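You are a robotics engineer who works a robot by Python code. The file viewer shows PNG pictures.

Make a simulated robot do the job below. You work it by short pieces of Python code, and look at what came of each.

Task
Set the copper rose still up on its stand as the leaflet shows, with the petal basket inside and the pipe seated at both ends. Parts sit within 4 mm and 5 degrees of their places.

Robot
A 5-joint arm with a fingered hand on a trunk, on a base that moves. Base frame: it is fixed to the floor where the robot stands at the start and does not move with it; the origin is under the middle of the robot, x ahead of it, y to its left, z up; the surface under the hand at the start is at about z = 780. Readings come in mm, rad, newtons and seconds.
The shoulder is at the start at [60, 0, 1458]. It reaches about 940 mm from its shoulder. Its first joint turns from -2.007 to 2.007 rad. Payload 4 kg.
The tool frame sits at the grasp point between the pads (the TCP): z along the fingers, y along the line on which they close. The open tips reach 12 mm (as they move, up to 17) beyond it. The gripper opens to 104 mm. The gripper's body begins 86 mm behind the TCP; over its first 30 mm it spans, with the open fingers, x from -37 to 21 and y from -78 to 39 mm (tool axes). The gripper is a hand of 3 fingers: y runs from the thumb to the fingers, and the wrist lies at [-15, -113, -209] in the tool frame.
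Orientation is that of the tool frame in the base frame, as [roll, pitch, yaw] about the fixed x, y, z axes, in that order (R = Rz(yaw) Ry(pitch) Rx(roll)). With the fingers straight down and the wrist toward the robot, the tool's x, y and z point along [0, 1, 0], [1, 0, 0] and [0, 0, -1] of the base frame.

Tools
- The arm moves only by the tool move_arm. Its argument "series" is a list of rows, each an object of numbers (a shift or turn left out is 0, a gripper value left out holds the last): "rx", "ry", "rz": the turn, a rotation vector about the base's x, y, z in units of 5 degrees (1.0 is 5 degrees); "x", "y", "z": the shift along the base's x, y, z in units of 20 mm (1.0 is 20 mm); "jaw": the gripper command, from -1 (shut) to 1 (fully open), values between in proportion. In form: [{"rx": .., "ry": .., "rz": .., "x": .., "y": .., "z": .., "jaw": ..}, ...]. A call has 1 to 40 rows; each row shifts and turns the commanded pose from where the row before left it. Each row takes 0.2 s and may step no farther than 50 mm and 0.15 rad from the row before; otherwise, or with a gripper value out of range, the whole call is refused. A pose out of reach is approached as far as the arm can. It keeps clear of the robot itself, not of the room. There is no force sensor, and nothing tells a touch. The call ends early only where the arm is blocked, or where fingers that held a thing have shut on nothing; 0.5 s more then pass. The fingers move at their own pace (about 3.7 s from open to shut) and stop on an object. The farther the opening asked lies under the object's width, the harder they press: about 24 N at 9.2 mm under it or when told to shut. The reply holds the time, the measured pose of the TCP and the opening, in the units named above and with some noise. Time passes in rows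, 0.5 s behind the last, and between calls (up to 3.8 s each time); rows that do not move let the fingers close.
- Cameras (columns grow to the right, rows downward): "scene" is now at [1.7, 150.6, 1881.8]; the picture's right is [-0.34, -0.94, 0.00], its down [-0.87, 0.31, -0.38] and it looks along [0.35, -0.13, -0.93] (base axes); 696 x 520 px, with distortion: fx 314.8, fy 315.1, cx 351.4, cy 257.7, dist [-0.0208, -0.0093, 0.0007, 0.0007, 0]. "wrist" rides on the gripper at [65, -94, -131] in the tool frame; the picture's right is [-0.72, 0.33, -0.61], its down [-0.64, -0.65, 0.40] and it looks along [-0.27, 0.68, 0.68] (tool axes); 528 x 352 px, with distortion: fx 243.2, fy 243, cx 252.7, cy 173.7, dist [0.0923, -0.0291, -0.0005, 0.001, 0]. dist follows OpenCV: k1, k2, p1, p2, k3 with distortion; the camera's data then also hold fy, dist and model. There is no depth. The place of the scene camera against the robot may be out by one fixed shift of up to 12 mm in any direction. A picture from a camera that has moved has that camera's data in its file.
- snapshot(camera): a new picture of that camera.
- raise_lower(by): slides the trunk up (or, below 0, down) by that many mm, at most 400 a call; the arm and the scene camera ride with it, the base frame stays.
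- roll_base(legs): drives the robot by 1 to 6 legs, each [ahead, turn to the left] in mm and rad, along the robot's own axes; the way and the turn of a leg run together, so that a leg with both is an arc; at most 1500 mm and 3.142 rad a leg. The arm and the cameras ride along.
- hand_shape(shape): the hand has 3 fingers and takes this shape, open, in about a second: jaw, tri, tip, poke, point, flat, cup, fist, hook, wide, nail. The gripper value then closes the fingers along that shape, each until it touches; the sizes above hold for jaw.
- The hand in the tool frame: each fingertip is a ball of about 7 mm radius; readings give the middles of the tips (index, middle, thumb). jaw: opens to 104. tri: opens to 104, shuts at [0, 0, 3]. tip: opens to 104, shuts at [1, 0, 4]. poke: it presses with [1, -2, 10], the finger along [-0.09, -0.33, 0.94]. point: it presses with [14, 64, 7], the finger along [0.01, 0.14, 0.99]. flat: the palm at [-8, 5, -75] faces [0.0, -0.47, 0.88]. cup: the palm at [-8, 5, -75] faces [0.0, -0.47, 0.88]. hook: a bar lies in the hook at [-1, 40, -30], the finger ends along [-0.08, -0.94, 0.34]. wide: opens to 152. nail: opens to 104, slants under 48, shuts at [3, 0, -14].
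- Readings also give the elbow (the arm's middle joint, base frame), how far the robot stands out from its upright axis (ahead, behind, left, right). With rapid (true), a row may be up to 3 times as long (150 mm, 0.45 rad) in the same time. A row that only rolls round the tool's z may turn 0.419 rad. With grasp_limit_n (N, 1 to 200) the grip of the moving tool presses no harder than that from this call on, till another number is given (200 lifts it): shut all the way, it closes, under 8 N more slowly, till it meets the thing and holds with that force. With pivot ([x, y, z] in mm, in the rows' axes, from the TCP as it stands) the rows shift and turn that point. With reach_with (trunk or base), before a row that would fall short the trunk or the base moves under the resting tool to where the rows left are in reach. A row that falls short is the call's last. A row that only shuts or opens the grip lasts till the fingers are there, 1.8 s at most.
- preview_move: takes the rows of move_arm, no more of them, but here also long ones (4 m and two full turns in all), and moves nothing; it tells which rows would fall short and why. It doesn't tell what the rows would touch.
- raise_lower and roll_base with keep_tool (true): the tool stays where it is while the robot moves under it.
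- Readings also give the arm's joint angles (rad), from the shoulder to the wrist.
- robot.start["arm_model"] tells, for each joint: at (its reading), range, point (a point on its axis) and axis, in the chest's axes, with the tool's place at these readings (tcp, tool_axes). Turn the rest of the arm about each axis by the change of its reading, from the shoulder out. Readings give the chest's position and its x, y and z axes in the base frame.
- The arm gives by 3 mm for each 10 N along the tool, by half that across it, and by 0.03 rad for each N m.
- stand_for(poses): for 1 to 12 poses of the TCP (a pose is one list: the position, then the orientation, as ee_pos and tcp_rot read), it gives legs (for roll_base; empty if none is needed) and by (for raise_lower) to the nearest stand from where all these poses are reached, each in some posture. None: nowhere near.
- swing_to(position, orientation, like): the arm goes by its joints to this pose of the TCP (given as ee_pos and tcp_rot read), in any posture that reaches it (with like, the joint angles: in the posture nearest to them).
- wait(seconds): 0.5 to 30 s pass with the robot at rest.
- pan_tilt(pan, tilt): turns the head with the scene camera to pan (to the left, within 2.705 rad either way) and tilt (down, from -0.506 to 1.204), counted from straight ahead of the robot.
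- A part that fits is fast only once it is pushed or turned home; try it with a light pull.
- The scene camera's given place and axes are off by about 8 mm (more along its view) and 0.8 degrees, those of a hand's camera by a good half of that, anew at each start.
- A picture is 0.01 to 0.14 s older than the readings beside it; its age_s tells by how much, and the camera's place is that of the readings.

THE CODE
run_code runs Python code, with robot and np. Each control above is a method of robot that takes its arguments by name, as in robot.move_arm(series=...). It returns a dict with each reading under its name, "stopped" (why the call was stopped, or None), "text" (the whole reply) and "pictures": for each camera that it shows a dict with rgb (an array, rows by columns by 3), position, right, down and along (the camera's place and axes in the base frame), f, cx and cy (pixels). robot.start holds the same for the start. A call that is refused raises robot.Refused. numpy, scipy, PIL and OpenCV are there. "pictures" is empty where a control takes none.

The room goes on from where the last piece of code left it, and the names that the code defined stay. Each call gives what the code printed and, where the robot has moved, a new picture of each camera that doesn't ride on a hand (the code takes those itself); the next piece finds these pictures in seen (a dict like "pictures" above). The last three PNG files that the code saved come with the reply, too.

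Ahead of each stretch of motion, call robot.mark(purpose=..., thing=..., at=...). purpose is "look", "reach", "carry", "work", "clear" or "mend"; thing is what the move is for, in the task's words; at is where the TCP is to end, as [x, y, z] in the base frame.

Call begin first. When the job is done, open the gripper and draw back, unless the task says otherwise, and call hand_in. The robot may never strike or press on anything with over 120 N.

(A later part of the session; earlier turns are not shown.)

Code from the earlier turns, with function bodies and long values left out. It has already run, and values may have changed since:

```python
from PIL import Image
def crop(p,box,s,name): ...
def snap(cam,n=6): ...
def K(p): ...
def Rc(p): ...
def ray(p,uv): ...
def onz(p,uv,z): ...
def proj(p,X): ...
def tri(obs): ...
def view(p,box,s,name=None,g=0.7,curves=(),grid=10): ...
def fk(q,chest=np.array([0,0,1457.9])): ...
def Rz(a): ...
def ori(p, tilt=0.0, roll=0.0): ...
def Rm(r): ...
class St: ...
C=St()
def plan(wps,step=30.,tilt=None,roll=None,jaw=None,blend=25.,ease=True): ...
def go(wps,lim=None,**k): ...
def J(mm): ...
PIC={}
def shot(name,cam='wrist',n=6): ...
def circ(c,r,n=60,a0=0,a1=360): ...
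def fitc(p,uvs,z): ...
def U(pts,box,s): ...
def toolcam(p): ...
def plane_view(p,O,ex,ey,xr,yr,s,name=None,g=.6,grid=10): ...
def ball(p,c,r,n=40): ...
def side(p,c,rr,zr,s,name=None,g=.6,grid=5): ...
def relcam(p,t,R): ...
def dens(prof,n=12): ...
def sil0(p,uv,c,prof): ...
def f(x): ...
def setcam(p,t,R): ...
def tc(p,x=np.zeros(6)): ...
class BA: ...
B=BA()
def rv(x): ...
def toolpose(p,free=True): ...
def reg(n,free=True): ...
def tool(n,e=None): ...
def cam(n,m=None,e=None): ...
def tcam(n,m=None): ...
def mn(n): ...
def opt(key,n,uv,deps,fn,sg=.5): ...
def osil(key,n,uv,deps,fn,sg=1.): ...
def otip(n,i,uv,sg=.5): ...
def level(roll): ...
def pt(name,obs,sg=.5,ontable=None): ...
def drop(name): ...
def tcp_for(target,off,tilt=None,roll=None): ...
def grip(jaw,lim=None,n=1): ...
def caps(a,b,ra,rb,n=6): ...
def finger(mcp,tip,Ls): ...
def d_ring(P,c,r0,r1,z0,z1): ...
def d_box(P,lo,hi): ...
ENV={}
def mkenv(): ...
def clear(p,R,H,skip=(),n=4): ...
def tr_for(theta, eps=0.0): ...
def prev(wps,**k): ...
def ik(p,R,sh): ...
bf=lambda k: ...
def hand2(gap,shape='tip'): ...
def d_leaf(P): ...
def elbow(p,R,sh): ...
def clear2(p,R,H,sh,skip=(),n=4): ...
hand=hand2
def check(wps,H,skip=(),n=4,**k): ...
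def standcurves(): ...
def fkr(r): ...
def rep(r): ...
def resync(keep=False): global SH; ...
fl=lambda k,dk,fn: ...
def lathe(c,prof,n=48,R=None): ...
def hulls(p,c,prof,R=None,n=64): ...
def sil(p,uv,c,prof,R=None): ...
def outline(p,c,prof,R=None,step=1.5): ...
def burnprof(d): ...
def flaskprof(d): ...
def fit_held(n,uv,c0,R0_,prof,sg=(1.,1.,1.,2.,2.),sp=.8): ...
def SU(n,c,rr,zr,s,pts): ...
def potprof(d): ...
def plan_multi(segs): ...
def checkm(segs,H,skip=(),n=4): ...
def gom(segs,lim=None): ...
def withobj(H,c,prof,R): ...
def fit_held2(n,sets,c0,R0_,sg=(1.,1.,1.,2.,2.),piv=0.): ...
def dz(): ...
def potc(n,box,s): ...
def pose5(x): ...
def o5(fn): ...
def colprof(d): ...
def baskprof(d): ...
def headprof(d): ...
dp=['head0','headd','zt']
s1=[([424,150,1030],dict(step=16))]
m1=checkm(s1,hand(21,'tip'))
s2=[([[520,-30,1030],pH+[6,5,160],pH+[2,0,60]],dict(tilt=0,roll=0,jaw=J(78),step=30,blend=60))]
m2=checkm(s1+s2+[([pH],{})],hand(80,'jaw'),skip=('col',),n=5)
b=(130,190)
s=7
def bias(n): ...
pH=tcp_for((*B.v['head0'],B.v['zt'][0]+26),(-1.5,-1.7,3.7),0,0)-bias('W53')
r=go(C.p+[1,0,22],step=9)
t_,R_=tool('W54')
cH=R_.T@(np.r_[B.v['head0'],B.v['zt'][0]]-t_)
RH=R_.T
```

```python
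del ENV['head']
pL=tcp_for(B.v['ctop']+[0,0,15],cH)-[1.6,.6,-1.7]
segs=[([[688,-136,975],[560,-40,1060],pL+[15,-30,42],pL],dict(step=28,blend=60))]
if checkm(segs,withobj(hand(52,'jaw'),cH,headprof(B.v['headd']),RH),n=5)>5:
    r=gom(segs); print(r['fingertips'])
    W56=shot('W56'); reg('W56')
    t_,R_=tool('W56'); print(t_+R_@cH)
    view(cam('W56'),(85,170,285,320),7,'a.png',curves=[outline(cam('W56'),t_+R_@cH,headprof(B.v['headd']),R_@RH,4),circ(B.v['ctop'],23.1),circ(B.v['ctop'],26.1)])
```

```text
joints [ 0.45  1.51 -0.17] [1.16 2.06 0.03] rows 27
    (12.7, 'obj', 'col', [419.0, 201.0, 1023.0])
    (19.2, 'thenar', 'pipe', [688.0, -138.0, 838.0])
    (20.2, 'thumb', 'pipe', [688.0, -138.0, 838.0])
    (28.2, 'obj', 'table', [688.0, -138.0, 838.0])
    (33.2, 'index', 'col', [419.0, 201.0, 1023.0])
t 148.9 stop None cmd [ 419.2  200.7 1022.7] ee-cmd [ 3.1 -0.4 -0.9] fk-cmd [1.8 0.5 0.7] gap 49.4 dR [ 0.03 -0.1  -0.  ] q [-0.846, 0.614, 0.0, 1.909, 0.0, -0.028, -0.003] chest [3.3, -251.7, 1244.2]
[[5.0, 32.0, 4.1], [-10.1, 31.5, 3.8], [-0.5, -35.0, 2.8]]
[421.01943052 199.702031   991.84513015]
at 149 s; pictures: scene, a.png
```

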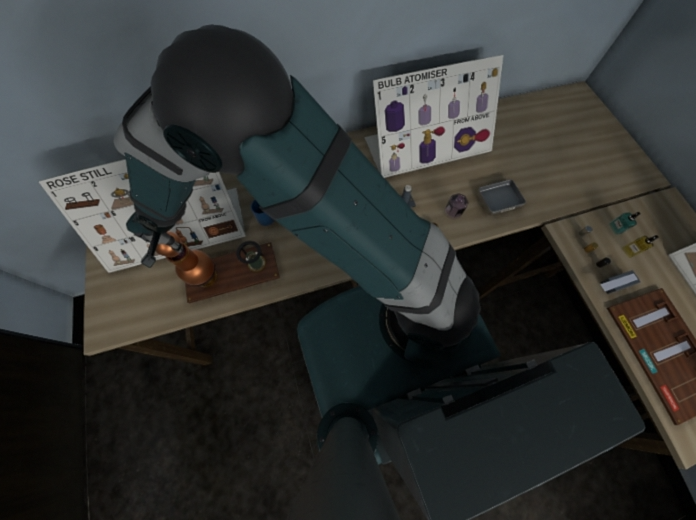

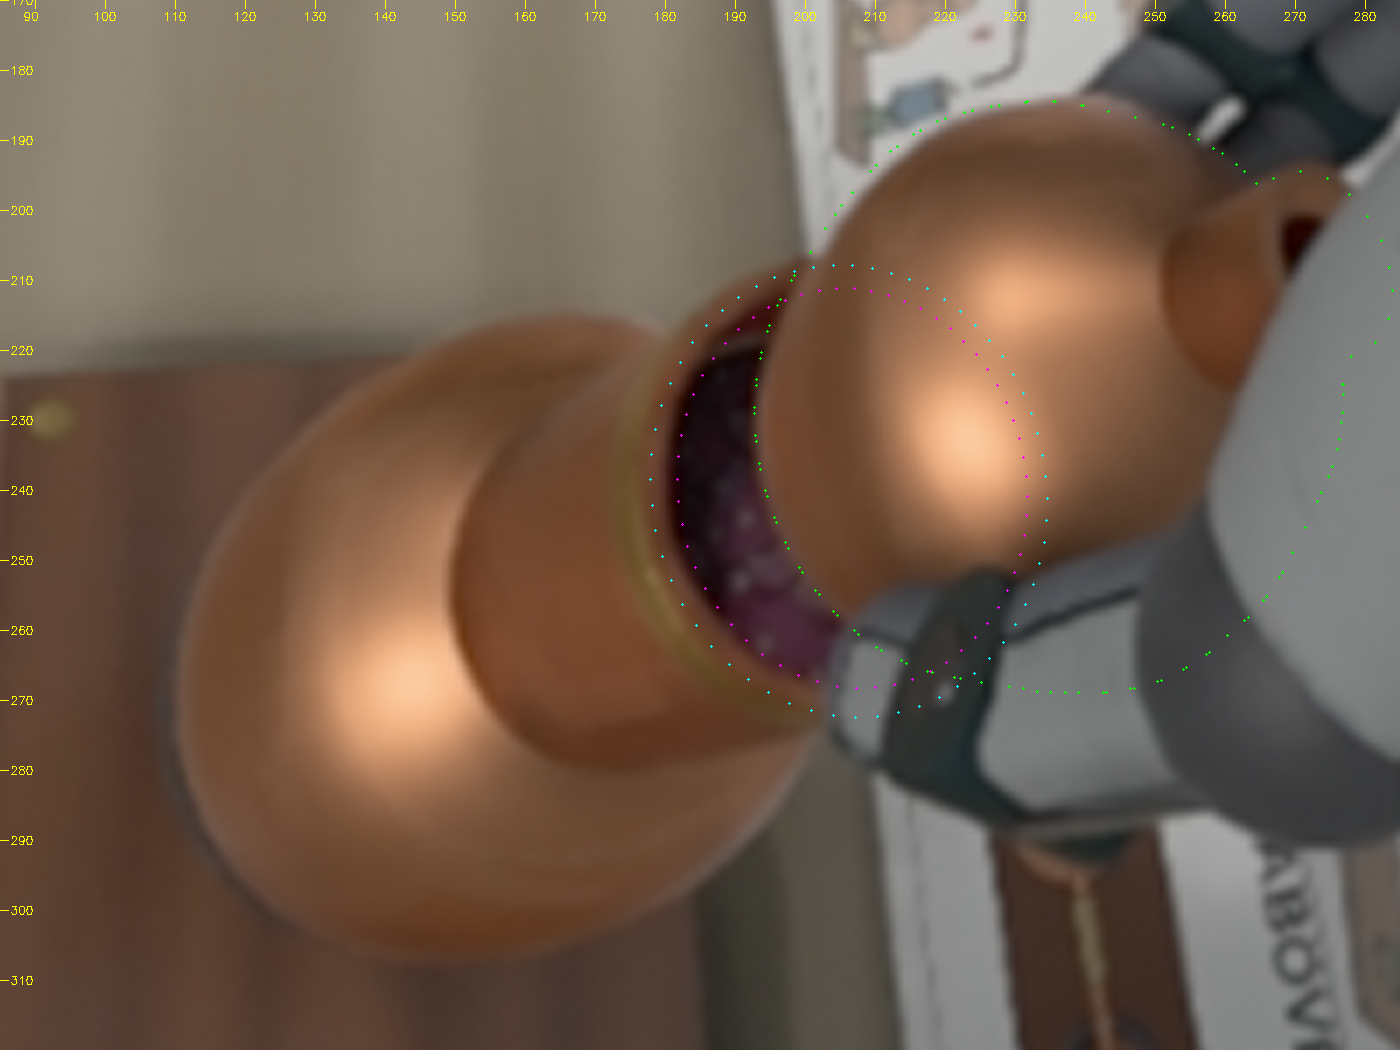

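```python
b=(85,170);s=7
osil('ci','W56',U([(668,490),(682,400),(725,330),(775,292),(690,580),(745,650),(810,688)],b,s),['ctop','colin'],lambda c,i:(c,[(i[0],0)]),.7)
osil('po1','W56',U([(570,314),(420,350),(270,460),(178,690),(225,860),(340,945),(470,966),(640,920),(770,820)],b,s),['pot1','potd'],o5(potprof),1.5)
pt('sB',dict(W56=U((50,420),b,s)),sg=.4)
b=(170,165);s=6
osil('head','W54',U([(380,112),(480,135),(550,172),(290,133),(215,195),(160,285),(132,390),(150,490),(220,575),(280,600)],b,s),dp,bf(headprof),1.2)
osil('spout','W54',U([(476,275),(500,340),(535,368),(500,222),(560,188),(610,175)],b,s),dp,bf(lambda d:[(d[2],d[3]),(d[2],d[4])]),.7)
B.solve(3); B.show(['head0','headd','ctop','W56'],bad=3.3)
t_,R_=tool('W54'); cH=R_.T@(np.r_[B.v['head0'],B.v['zt'][0]]-t_); RH=R_.T; d=B.v['headd']
b=(85,170);s=7
cH,RH=fit_held2('W56',[(U([(1060,98),(1170,122),(1240,165),(950,120),(870,180),(800,280),(755,410),(785,540),(830,605)],b,s),headprof(d),1.2),(U([(1160,280),(1190,355),(1230,388),(1190,215),(1255,178),(1310,163)],b,s),[(d[2],d[3]),(d[2],d[4])],.7)],cH,RH,(.8,.8,.4,1.2,1.2),26)
t_,R_=tool('W56'); e=B.v['ctop']-(t_+R_@cH); print(e)
r=go([C.p+[e[0],e[1],-6],C.p+[e[0],e[1],e[2]-4.5]],step=6,blend=2)
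if dz()<1.5: r=go(C.p+[0,0,-7],step=4)
if dz()<.6: r=go(C.p+[0,0,-2.5],step=4)
W57=shot('W57'); reg('W57',False); t_,R_=tool('W57'); print(t_+R_@cH-B.v['ctop'])
view(cam('W57'),(85,170,285,320),7,'a.png',curves=[outline(cam('W57'),t_+R_@cH,headprof(B.v['headd']),R_@RH,4),circ(B.v['ctop'],26.1)])
```

```text
head0 [ 686.53 -138.97] +- [0.5 0.4]
headd [29.87 27.18  8.43 51.03 64.62 22.35  7.67] +- [0.3 1.2 0.2 0.6 0.6 0.3 1.1]
ctop [420.64 199.47 975.81] +- [0.4 0.3 0.6]
W56 [ 0.64 -0.23  0.1  -0.05 -0.05 -0.01] +- [0.3 0.3 0.5 0.1 0.1 0.1]
held [-0.58  0.46 -0.14 -0.42  1.11] [ 0.3  0.  -0.2 -0.4 -0.5 -0.6  0.2  0.2  0.1 -0.5 -0.6  0.4  0.4  0.5 -0.2]
[ -1.26284032   0.35919423 -16.29132727]
t 150.3 stop None cmd [ 417.9  201.  1001.9] ee-cmd [ 0.3  0.5 -1.5] fk-cmd [-0.5  1.3 -0. ] gap 49.4 dR [ 0.03 -0.02  0.11] q [-0.852, 0.661, 0.0, 1.909, 0.0, -0.075, 0.0] chest [3.2, -252.0, 1244.2]
t 151.2 stop None cmd [417.9 201.  994.9] ee-cmd [1.7 0.9 0. ] fk-cmd [0.3 0.6 0.9] gap 49.4 dR [ 0.11 -0.09  0.11] q [-0.85, 0.675, 0.0, 1.908, 0.0, -0.089, 0.0] chest [3.1, -252.0, 1244.2]
[ -0.71573624  -0.02480794 -11.35528448]
at 151 s; pictures: scene, a.png
```

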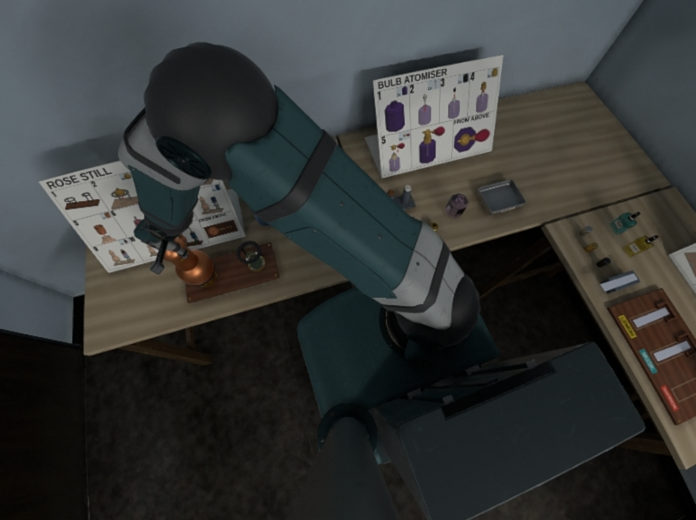

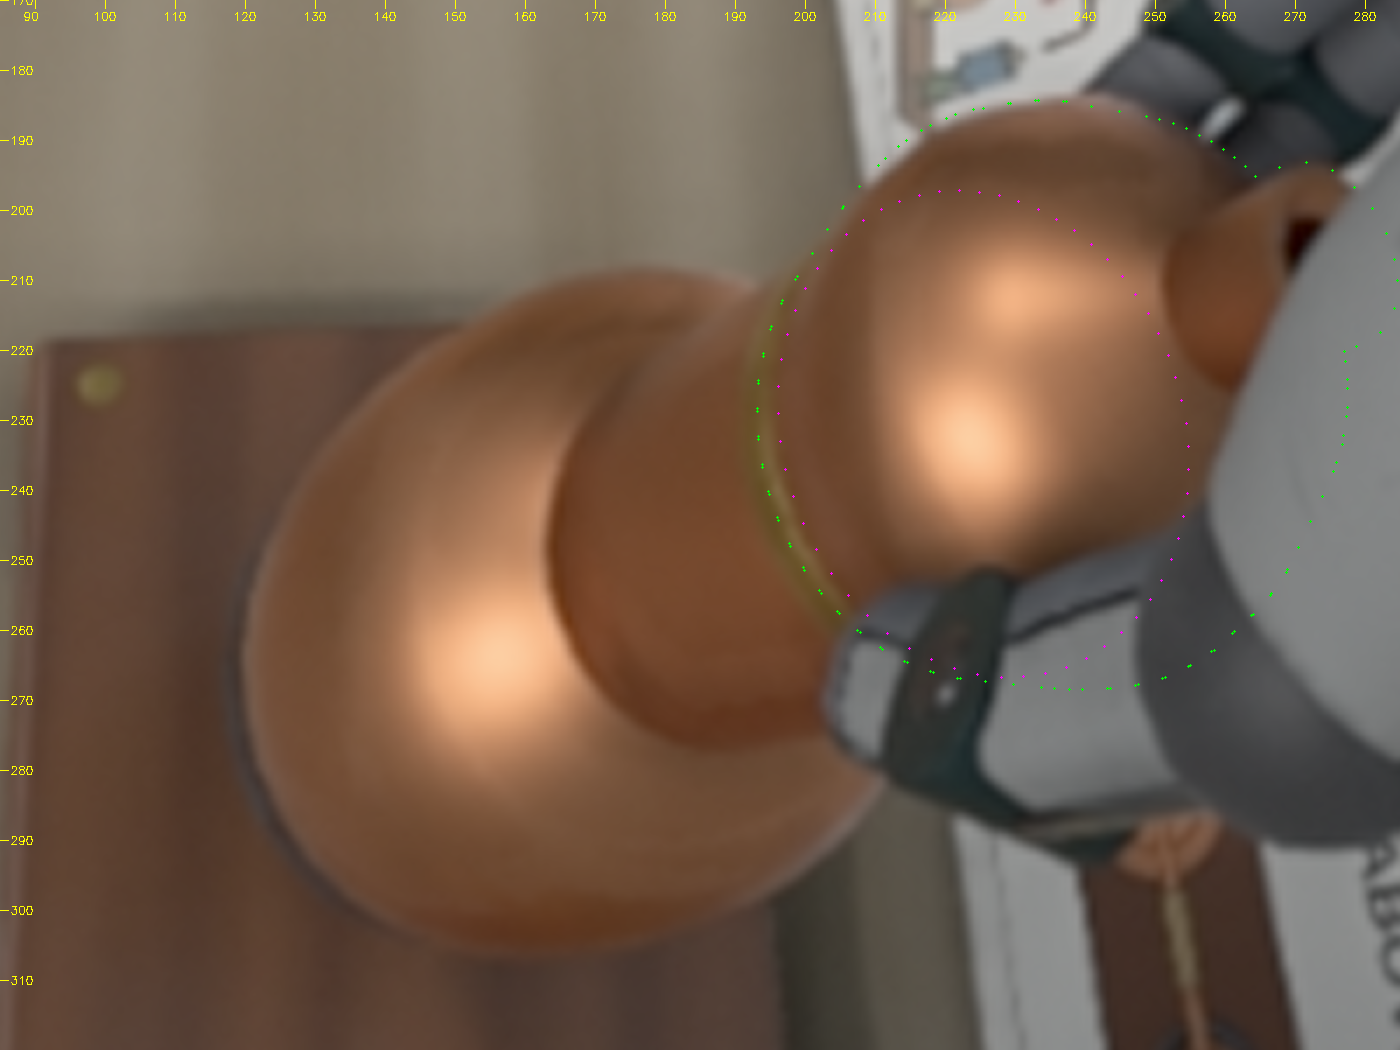

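```python
robot.mark(purpose='clear',thing='onion head',at=[418,201,1058])
r=grip(J(80))
r=go(C.p+[0,0,63],step=18)
W58=shot('W58'); reg('W58')
hb=B.v['ctop']-[0,0,11.4]
ENV['head']=lambda P:np.minimum.reduce([d_ring(P,hb,0,r_,960,hb[2]+z_) for r_,z_ in dens(headprof(B.v['headd'])[5:],3)])
view(cam('W58'),(70,180,270,330),7,'a.png',curves=[outline(cam('W58'),hb,headprof(B.v['headd'])[3:],None,4)])
pB=tcp_for((*B.v['buck0'],B.v['zt'][0]+B.v['buckd'][1]-15),(-1.5,-1.7,3.7),0,0)-[1.3,.5,-1.7]
robot.mark(purpose='reach',thing='condenser bucket',at=[float(v) for v in pB])
segs=[([[470,90,1062],pB+[-10,0,130],pB+[0,0,45]],dict(step=28,blend=50))]
if checkm(segs+[([pB],{})],hand(80,'jaw'),n=6)>5:
    r=gom(segs)
    W59=shot('W59'); reg('W59')
    def buckprof(d): return [(23,0),(23.5,d[3]),(d[0],d[3]),(d[0],d[1])]
    view(cam('W59'),(0,0,528,352),2.7,'b.png',grid=20,curves=[outline(cam('W59'),(*B.v['buck0'],B.v['zt'][0]),buckprof(B.v['buckd']),None,3)])
    view(cam('W59'),(140,190,270,300),9,'c.png')
```

```text
t 152.4 stop None cmd [417.9 201.  994.9] ee-cmd [ 1.5  0.1 -1.8] fk-cmd [ 0.   0.2 -0.2] gap 82.0 dR [ 0.03 -0.02  0.11] q [-0.85, 0.677, 0.0, 1.908, 0.0, -0.089, 0.0] chest [3.1, -252.0, 1244.2]
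[[6.1, 46.8, 4.6], [-11.6, 47.3, 3.3], [-0.2, -47.6, 3.3]]
t 153.8 stop None cmd [ 417.9  201.  1057.9] ee-cmd [ 0.2  0.3 -2.1] fk-cmd [ 0.2  0.4 -0.4] gap 81.9 dR [ 0.03 -0.02  0.11] q [-0.85, 0.539, 0.0, 1.913, 0.0, 0.042, 0.0] chest [3.0, -252.1, 1244.2]
joints [ 0.46  1.82 -0.36] [1.03 2.07 0.04] rows 18
    (6.4, 'thumb', 'bucket', [569.0, -6.0, 848.0])
    (11.2, 'index', 'bucket', [569.0, -6.0, 859.0])
    (11.5, 'middle', 'bucket', [569.0, -6.0, 859.0])
    (26.6, 'thenar', 'bucket', [569.0, -6.0, 848.0])
    (33.3, 'index', 'head', [428.0, 180.0, 1059.0])
    (36.6, 'index', 'leaf', [569.0, -6.0, 893.0])
t 157.4 stop None cmd [569.   -6.4 892.6] ee-cmd [ 1.9  1.  -2.5] fk-cmd [ 0.5  1.2 -0.9] gap 81.9 dR [-0.04 -0.18  0.16] q [-0.396, 0.916, 0.0, 1.876, 0.0, -0.298, -0.002] chest [3.4, -252.1, 1244.2]
at 157 s; pictures: scene, a.png, b.png, c.png
```

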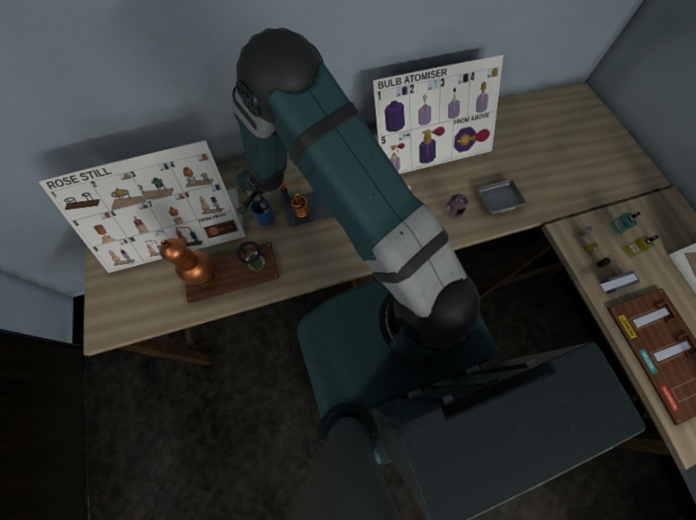

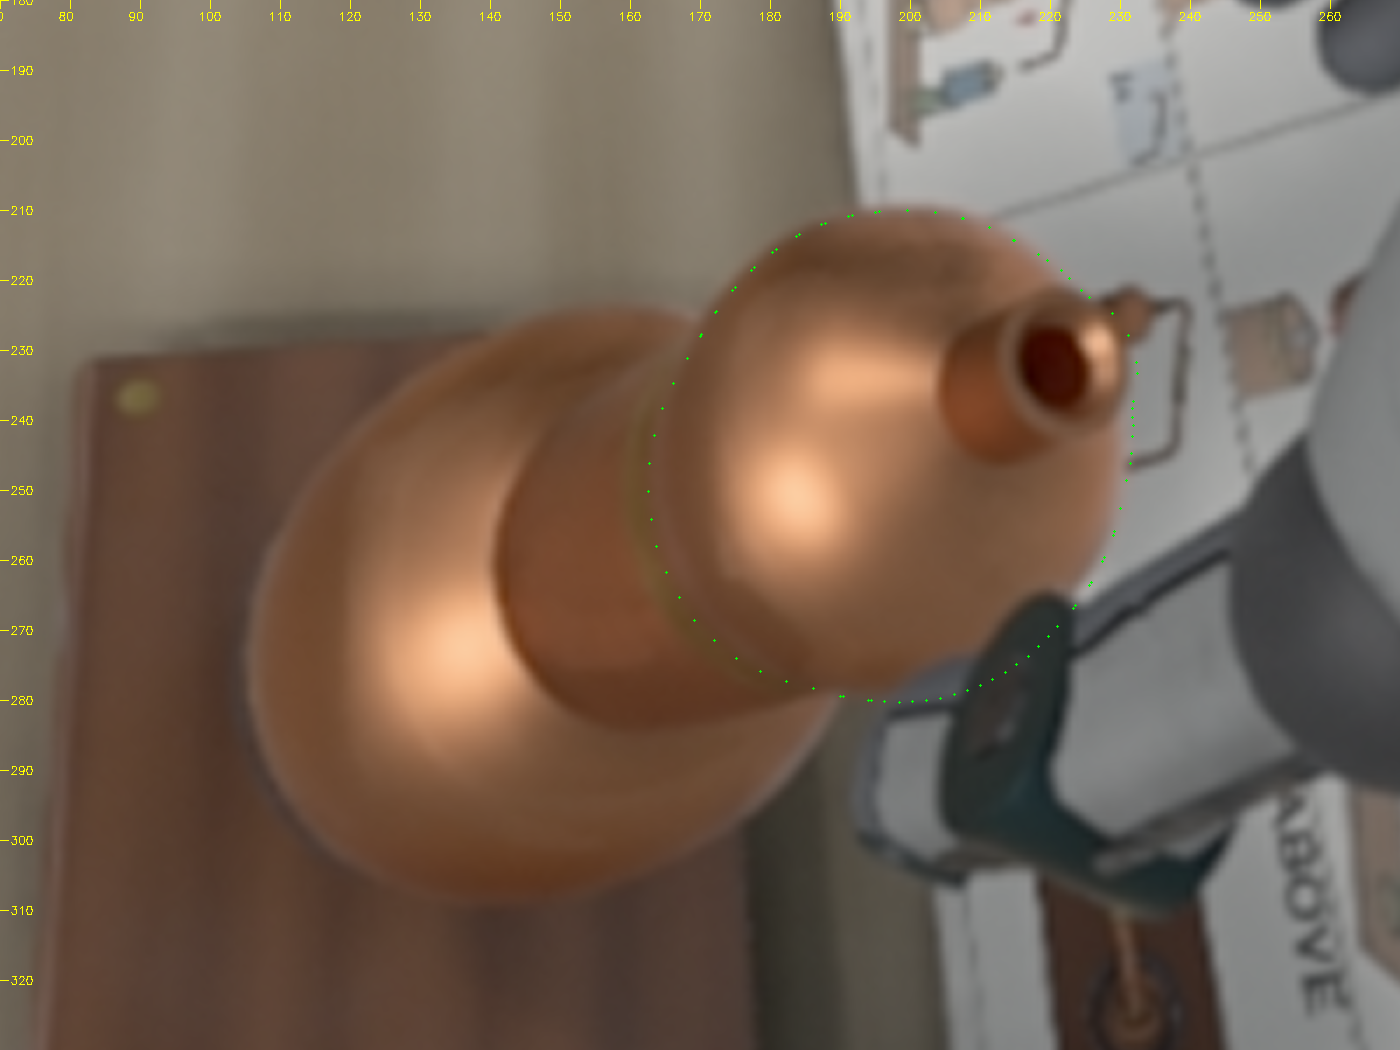

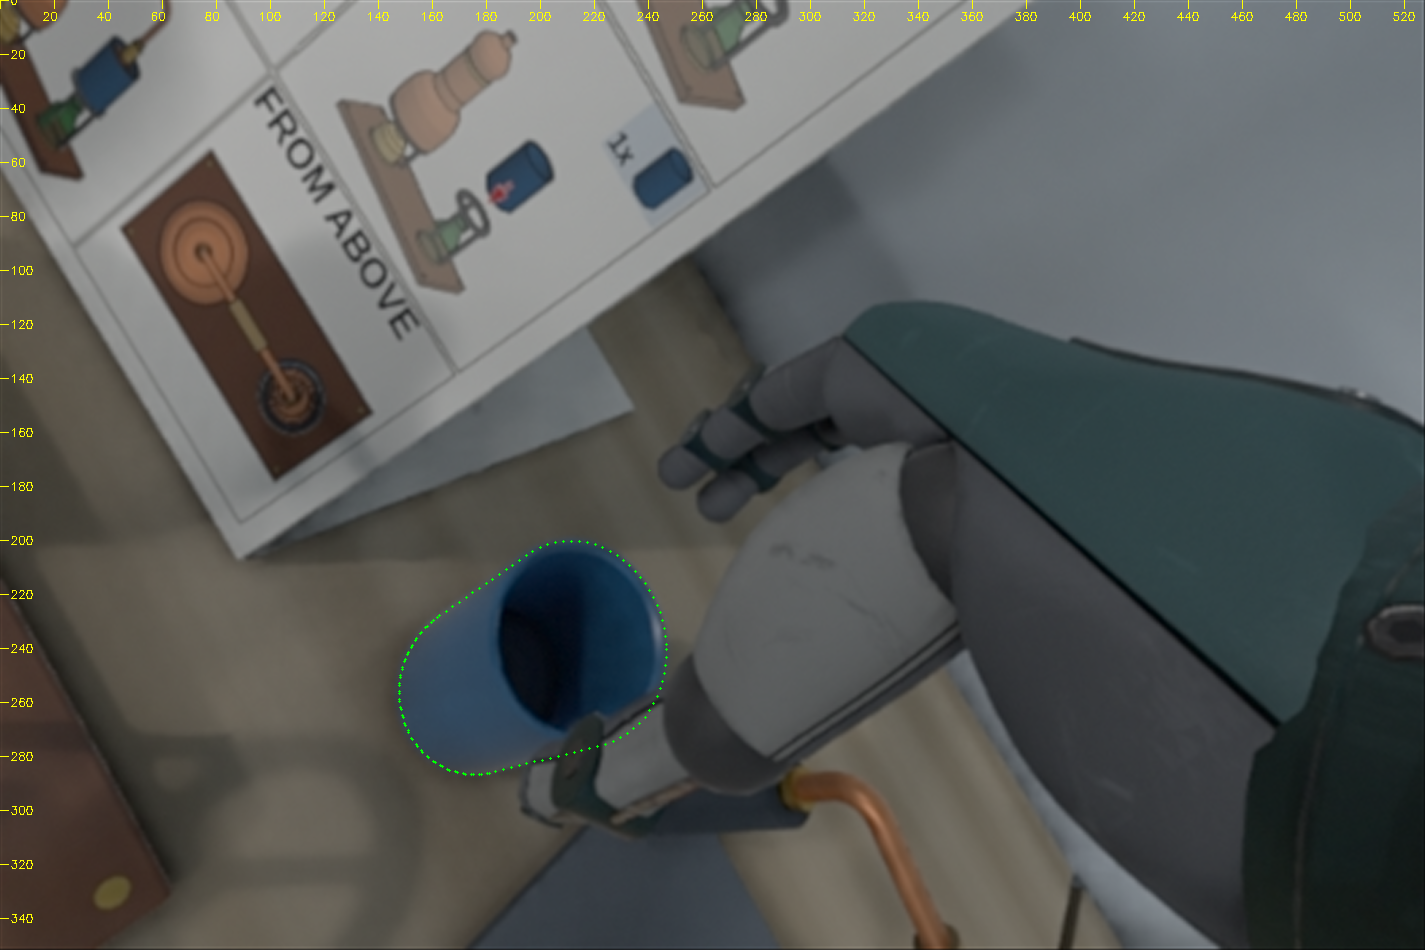

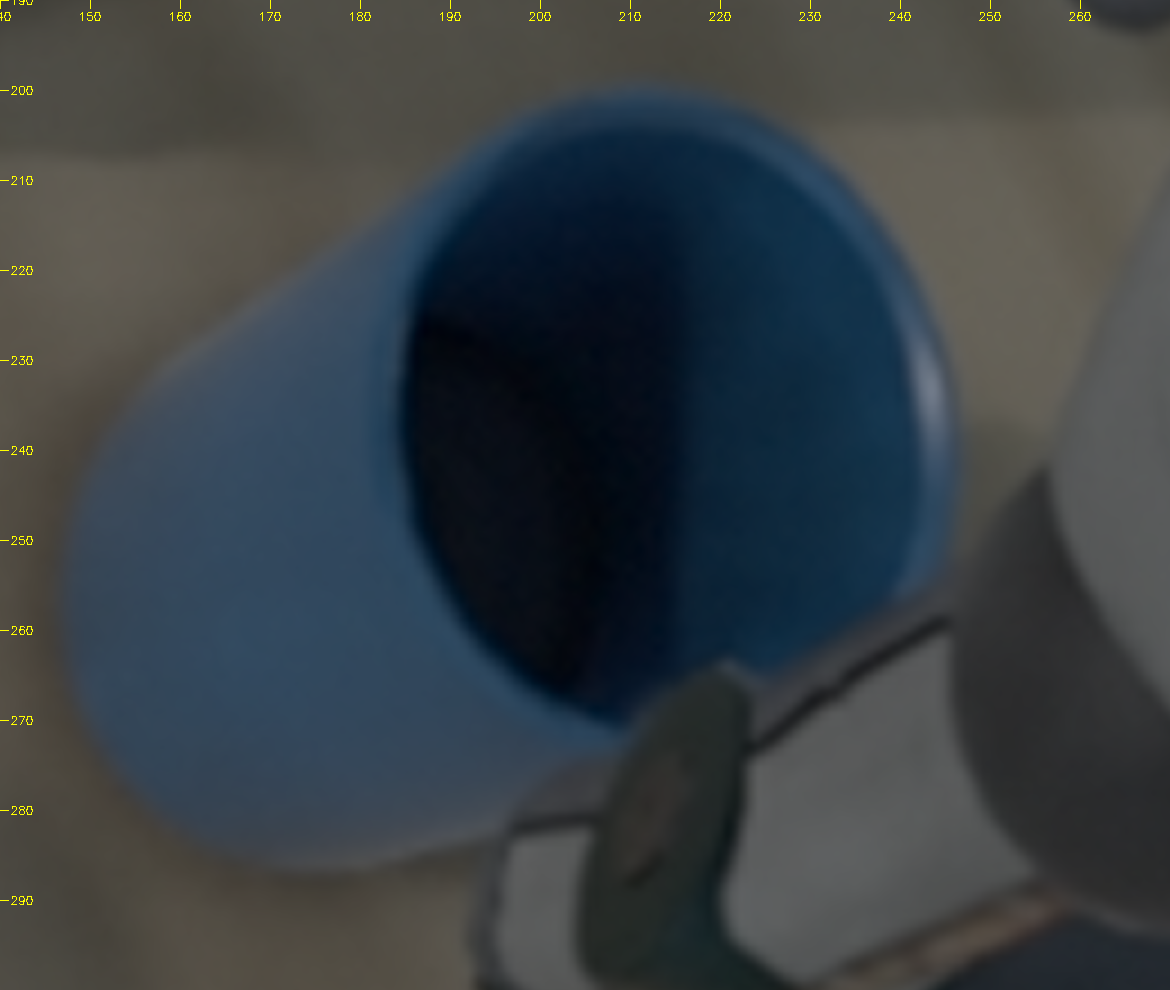

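```python
b=(70,180);s=7
B.var('head1',[*hb,0,0],[1,1,.8,.7,.7])
osil('head1','W58',U([(900,205),(1000,228),(1075,285),(790,235),(715,305),(1127,470),(1100,570),(860,692)],b,s),['head1','headd'],o5(lambda d:headprof(d)[3:]),1.2)
osil('spout1','W58',U([(938,390),(960,448),(1000,465),(1070,434),(1115,400),(1128,355),(1060,288),(965,335)],b,s),['head1','headd'],o5(lambda d:[(d[2],d[3]),(d[2],d[4])]),.7)
osil('po1','W58',U([(620,305),(490,340),(350,440),(246,660),(290,810),(400,890),(520,910),(680,865),(800,765)],b,s),['pot1','potd'],o5(potprof),1.5)
pt('sB',dict(W58=U((138,398),b,s)),sg=.4)
b=(140,190);s=9; dp=['buck0','buckd','zt']
osil('bo','W59',U([(640,86),(790,130),(910,275),(962,450),(945,560),(500,135),(300,272),(150,378),(60,590),(110,780),(310,873),(460,845)],b,s),dp,bf(lambda d:[(d[0],d[3]),(d[0],d[1])]),.8)
osil('bi','W59',U([(650,126),(790,175),(890,305),(920,470),(500,185),(415,305),(398,420),(440,590),(520,685),(610,728)],b,s),dp,bf(lambda d:[(d[2],d[1])]),.7)
pt('sD',dict(W59=(41.5,330.6)),sg=.5); pt('leafbr',dict(W59=(88.5,207)),sg=.6); pt('lbase',dict(W59=(235,152)),sg=.7); pt('lfc',dict(W59=(138,152.5)),sg=.6); pt('lfd',dict(W59=(102,178.3)),sg=.6)
B.solve(3); B.show(['mw','head1','buck0','buckd','Rr','W59'],bad=3.3)
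pB=tcp_for((*B.v['buck0'],B.v['zt'][0]+B.v['buckd'][1]-11),(-1.5,-1.7,3.7),0,0)-bias('W59')
r=go(pB,step=13)
W60=shot('W60'); reg('W60')
r=grip(-1,14)
robot.mark(purpose='carry',thing='condenser bucket',at=[418,52,942])
r=go(C.p+[0,0,22],step=9); print(r['fingertips'])
W61=shot('W61'); reg('W61')
t_,R_=tool('W60'); cU=R_.T@(np.r_[B.v['buck0'],B.v['zt'][0]]-t_); RU=R_.T
Image.fromarray(np.hstack([view(tcam(n),(155,170,275,290),6,None,curves=[outline(tcam(n),cU,buckprof(B.v['buckd']),RU,3)]) for n in('W60','W61')])).save('a.png')
```

```text
mw [-2.56  0.4  -3.54 -0.16 -0.02  0.73] +- [0.2 0.3 0.3 0.1 0.1 0. ]
head1 [420.6  199.71 964.3   -0.36  -0.5 ] +- [0.7 0.6 0.7 0.5 0.6]
buck0 [569.07  -8.02] +- [0.6 0.3]
buckd [29.82 76.15 26.59  6.22] +- [0.2 0.8 0.2 1.2]
Rr [417.82  50.69] +- [0.3 0.3]
W59 [ 0.41 -0.19  0.04 -0.04 -0.02  0.04] +- [0.3 0.3 0.4 0.1 0.1 0.1]
t 158.6 stop None cmd [568.2  -6.9 851.5] ee-cmd [ 1.4  0.9 -0.7] fk-cmd [-0.3  0.9 -0.4] gap 81.9 dR [-0.02 -0.23  0.17] q [-0.396, 1.023, 0.0, 1.827, 0.0, -0.356, -0.002] chest [3.2, -252.2, 1244.2]
t 161.0 stop None cmd [568.2  -6.9 851.5] ee-cmd [ 1.3  0.7 -1. ] fk-cmd [ 0.1  1.2 -0.2] gap 51.2 dR [-0.04 -0.18  0.17] q [-0.396, 1.023, 0.0, 1.826, 0.0, -0.356, -0.003] chest [3.2, -252.1, 1244.2]
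[[6.3, 30.6, 5.0], [-11.2, 31.0, 2.2], [0.1, -36.8, 3.3]]
t 162.2 stop None cmd [568.2  -6.9 873.5] ee-cmd [ 1.8  1.7 -1.7] fk-cmd [-0.4  1.  -0.2] gap 50.2 dR [-0.02 -0.23  0.17] q [-0.396, 0.963, 0.0, 1.859, 0.0, -0.328, -0.002] chest [3.2, -252.1, 1244.2]
[[5.9, 30.6, 4.0], [-11.8, 29.6, 4.7], [0.1, -36.8, 3.3]]
at 162 s; pictures: scene, a.png
```

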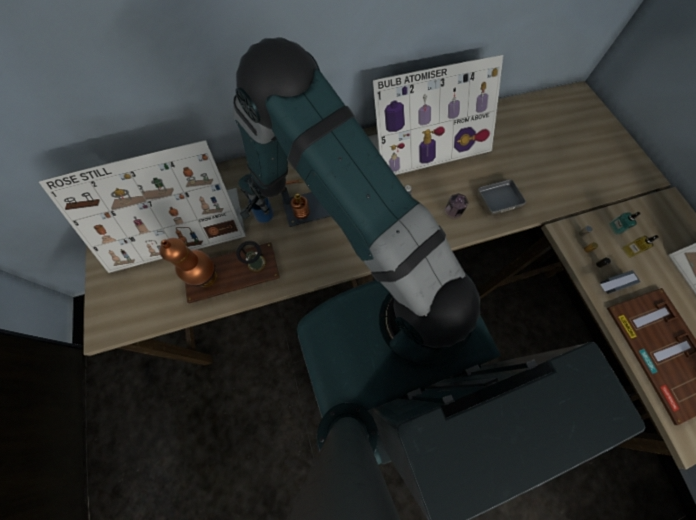

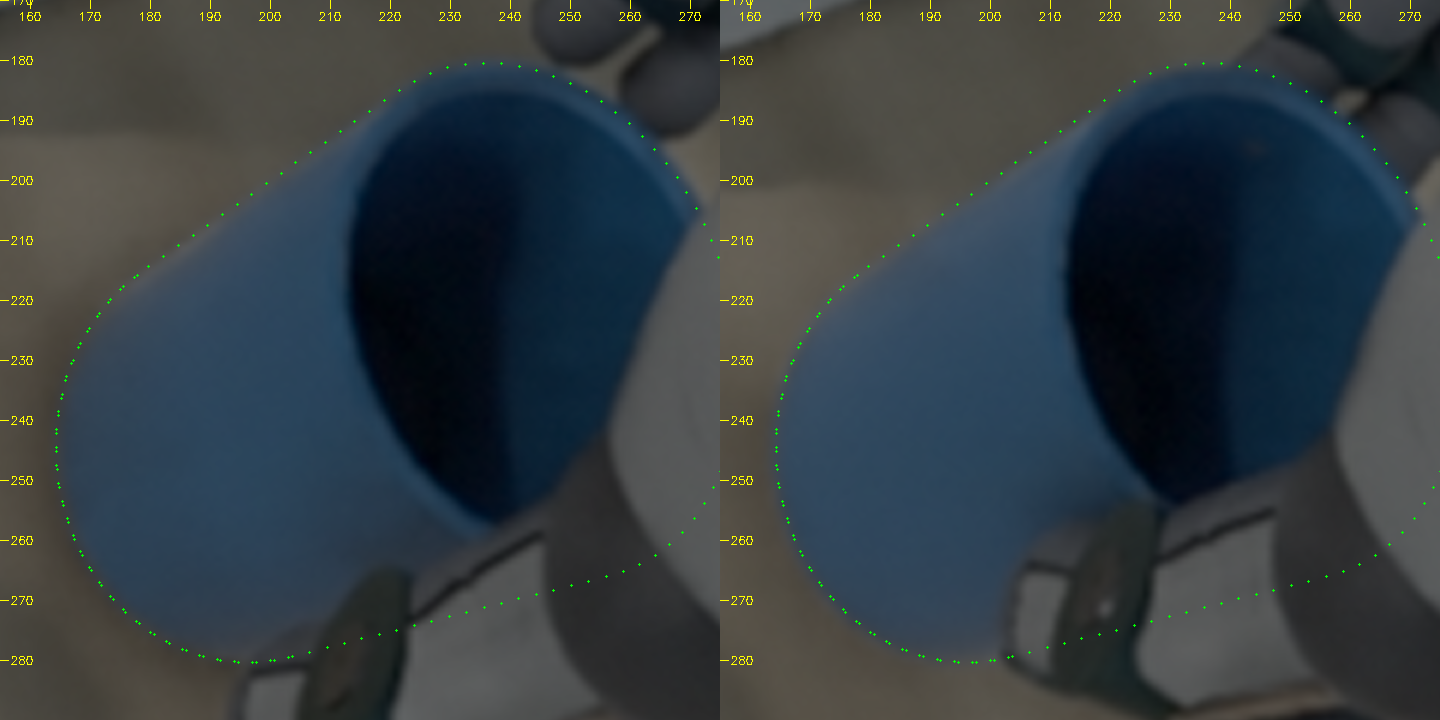

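```python
del ENV['bucket']
rt=np.r_[B.v['Rr'],B.v['zb'][0]+B.v['Rd'][0]]
pL=tcp_for(rt+[0,0,12],cU+[0,-.7,0])-[1.3,.6,-1.3]
segs=[([[555,-8,975],pL+[15,-8,28],pL],dict(step=24,blend=45))]
if checkm(segs,withobj(hand(52,'jaw'),cU,buckprof(B.v['buckd']),RU),n=5)>5:
    r=gom(segs); print(r['fingertips'])
    W62=shot('W62'); reg('W62')
    t_,R_=tool('W62'); print(t_+R_@cU-rt)
    view(cam('W62'),(100,170,290,330),7,'a.png',curves=standcurves()+[outline(cam('W62'),t_+R_@cU,buckprof(B.v['buckd']),R_@RU,4)])
    view(cam('W62'),(0,0,528,352),2.7,'b.png',grid=20)
```

```text
joints [ 0.53  1.86 -0.38] [ 0.95  2.27 -0.21] rows 14
    (13.0, 'obj', 'Rrring', [418.0, 52.0, 963.0])
    (13.4, 'obj', 'Rrpost39', [418.0, 52.0, 963.0])
    (13.6, 'obj', 'Rrpost-41', [418.0, 52.0, 963.0])
    (27.4, 'obj', 'table', [568.0, -7.0, 877.0])
    (39.0, 'obj', 'flask', [418.0, 52.0, 963.0])
t 165.5 stop None cmd [417.6  52.3 962.9] ee-cmd [ 3.1  2.1 -0.6] fk-cmd [ 1.   0.8 -0.5] gap 50.1 dR [-0.01 -0.27 -0.06] q [-0.646, 0.6, 0.0, 2.272, 0.0, -0.38, -0.002] chest [3.3, -252.0, 1244.2]
[[5.9, 30.6, 4.0], [-11.8, 29.6, 4.7], [0.4, -36.5, 3.4]]
[ 1.77402785  0.50408981 12.66265769]
at 165 s; pictures: scene, a.png, b.png
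```

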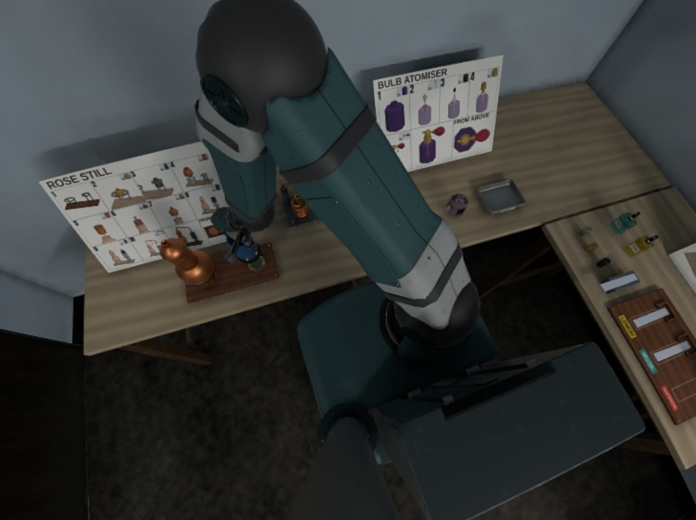

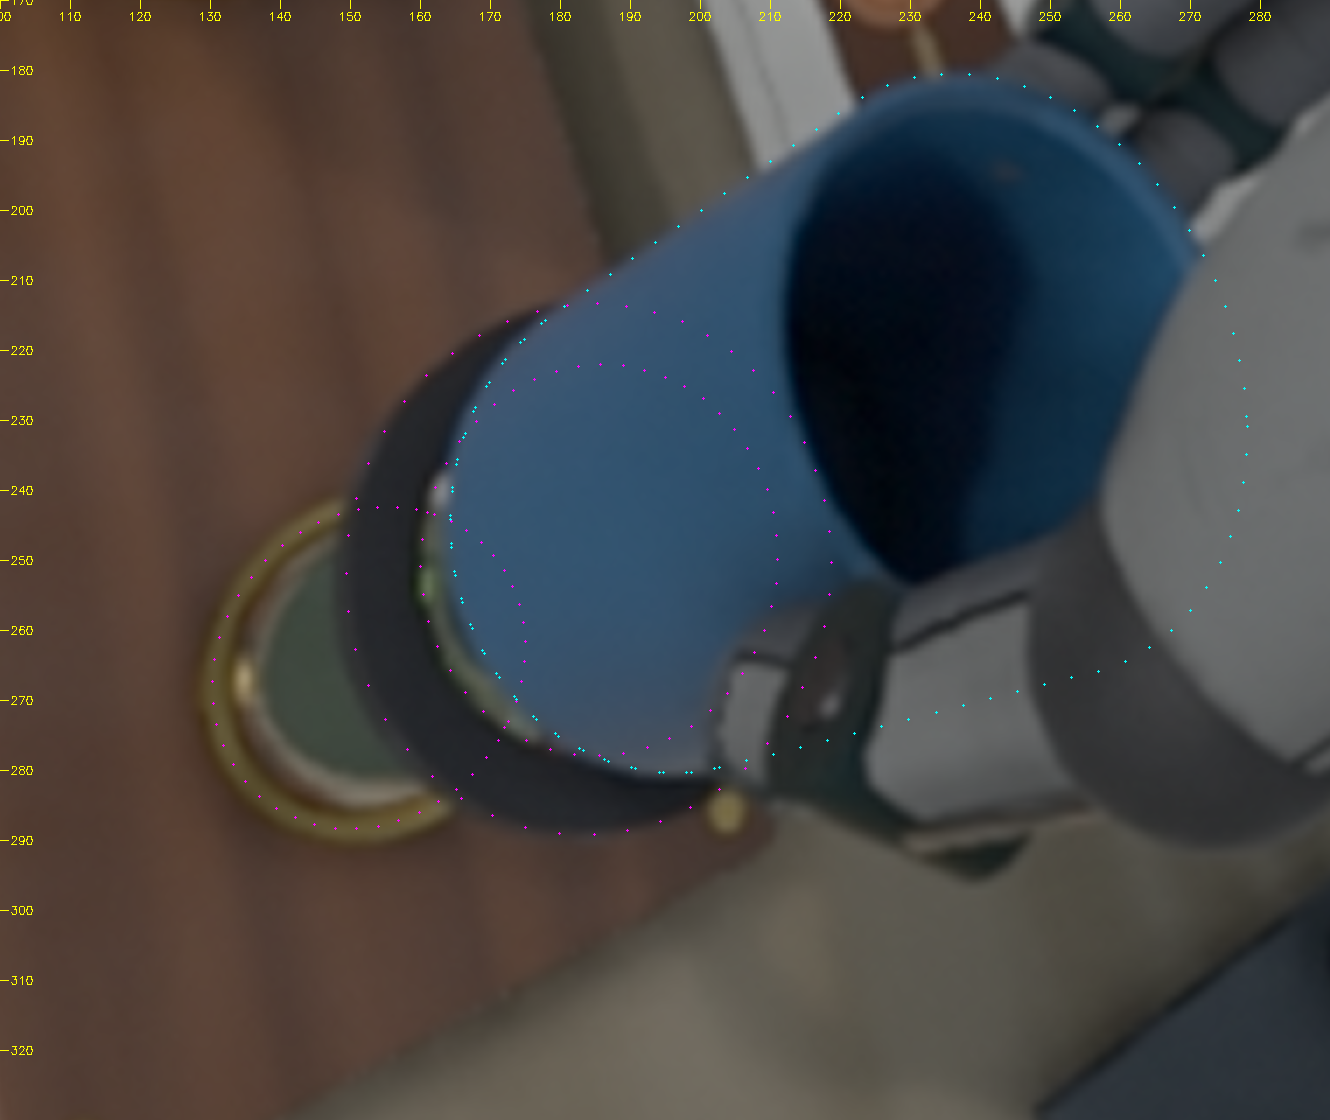

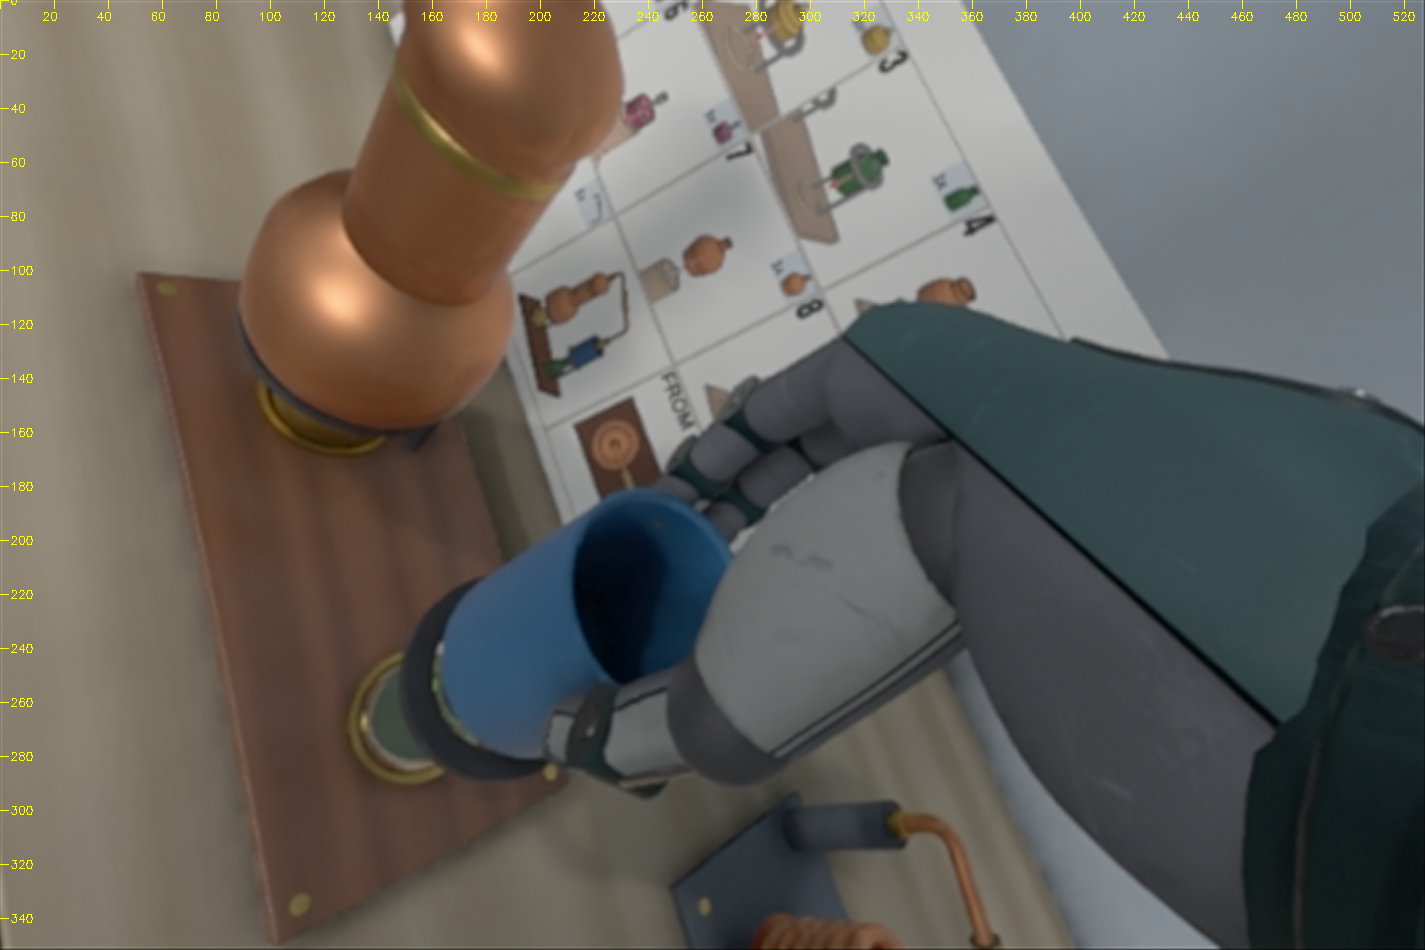

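```python
b=(100,170);s=7
osil('Ro','W62',U([(333,590),(365,460),(440,360),(520,311),(360,720),(450,808),(580,838),(660,826)],b,s),*fl('Rr','Rd',lambda d:[(d[1],d[0]-5),(d[1],d[0])]),.7)
osil('Ri','W62',U([(418,570),(432,640),(470,700),(520,740),(425,510)],b,s),*fl('Rr','Rd',lambda d:[(d[2],d[0])]),.7)
pt('sD',dict(W62=U((726,812),b,s)),sg=.4); pt('sC',dict(W62=(111,335)),sg=.5); pt('sB',dict(W62=(61.8,106.8)),sg=.5); pt('ps1',dict(W62=(261,335.7)),sg=.5)
b=(155,170);s=6
osil('bi','W60',U([(500,94),(600,125),(680,210),(400,140),(346,265),(375,410),(440,500),(485,525)],b,s),dp,bf(lambda d:[(d[2],d[1])]),.7)
osil('bo','W60',U([(490,63),(400,92),(280,176),(130,282),(53,440),(105,600),(220,662)],b,s),dp,bf(lambda d:[(d[0],d[3]),(d[0],d[1])]),.8)
B.solve(3); B.show(['buck0','buckd','Rr','Rd','W62'],bad=3.3)
t_,R_=tool('W60'); cU=R_.T@(np.r_[B.v['buck0'],B.v['zt'][0]]-t_); RU=R_.T; d=B.v['buckd']
b=(100,170);s=7
cU,RU=fit_held2('W62',[(U([(960,72),(840,120),(700,214),(560,308),(470,405),(443,520),(490,680),(580,752),(670,776),(1190,230)],b,s),[(d[0],d[3]),(d[0],d[1])],.8),(U([(783,320),(800,440),(850,535),(905,582),(810,205),(965,108),(1080,145),(1170,245)],b,s),[(d[2],d[1])],.7)],cU,RU,(.8,1,.4,1,1),65)
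rt=np.r_[B.v['Rr'],B.v['zb'][0]+B.v['Rd'][0]]
t_,R_=tool('W62'); e=rt-(t_+R_@cU); print(e)
r=go([C.p+[e[0],e[1],-6],C.p+[e[0],e[1],e[2]-4]],step=6,blend=2)
if dz()<1.2: r=go(C.p+[0,0,-4],step=4)
if dz()<.6: r=go(C.p+[0,0,-2.5],step=4)
W63=shot('W63'); reg('W63',False); t_,R_=tool('W63'); print(t_+R_@cU-rt)
view(cam('W63'),(100,170,290,330),7,'a.png',curves=standcurves()+[outline(cam('W63'),t_+R_@cU,buckprof(B.v['buckd']),R_@RU,4)])
```

```text
buck0 [568.96  -8.12] +- [0.5 0.3]
buckd [29.84 76.27 26.54  6.05] +- [0.2 0.7 0.2 1.1]
Rr [417.74  50.68] +- [0.3 0.2]
Rd [87.29 33.29 24.69 24.45] +- [0.3 0.1 0.2 0.2]
W62 [ 0.06  0.13 -0.15  0.03  0.03  0.02] +- [0.3 0.3 0.4 0.1 0.1 0.1]
held [ 0.35 -0.3   0.02  0.26 -0.12] [ 0.9 -0.9 -0.5 -0.   0.3  0.3  0.4 -0.5  0.1  0.6  0.2  0.8  0.6 -1.2 -0.  -0.4  0.1 -0.2]
[ -1.29466628  -0.64718636 -12.52253629]
t 166.7 stop None cmd [416.3  51.7 946.4] ee-cmd [ 1.8  0.  -1.7] fk-cmd [0.6 1.3 0.2] gap 50.1 dR [ 0.08 -0.2  -0.1 ] q [-0.648, 0.648, 0.0, 2.265, 0.0, -0.422, -0.002] chest [3.2, -252.0, 1244.2]
t 167.3 stop None cmd [416.3  51.7 942.4] ee-cmd [1.7 0.4 0.4] fk-cmd [0.7 1.5 2.2] gap 50.0 dR [ 0.16 -0.29 -0.1 ] q [-0.648, 0.656, 0.0, 2.262, 0.0, -0.428, 0.0] chest [2.8, -252.3, 1244.3]
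[ 0.69778379  0.57699473 -6.44015907]
at 167 s; pictures: scene, a.png
```

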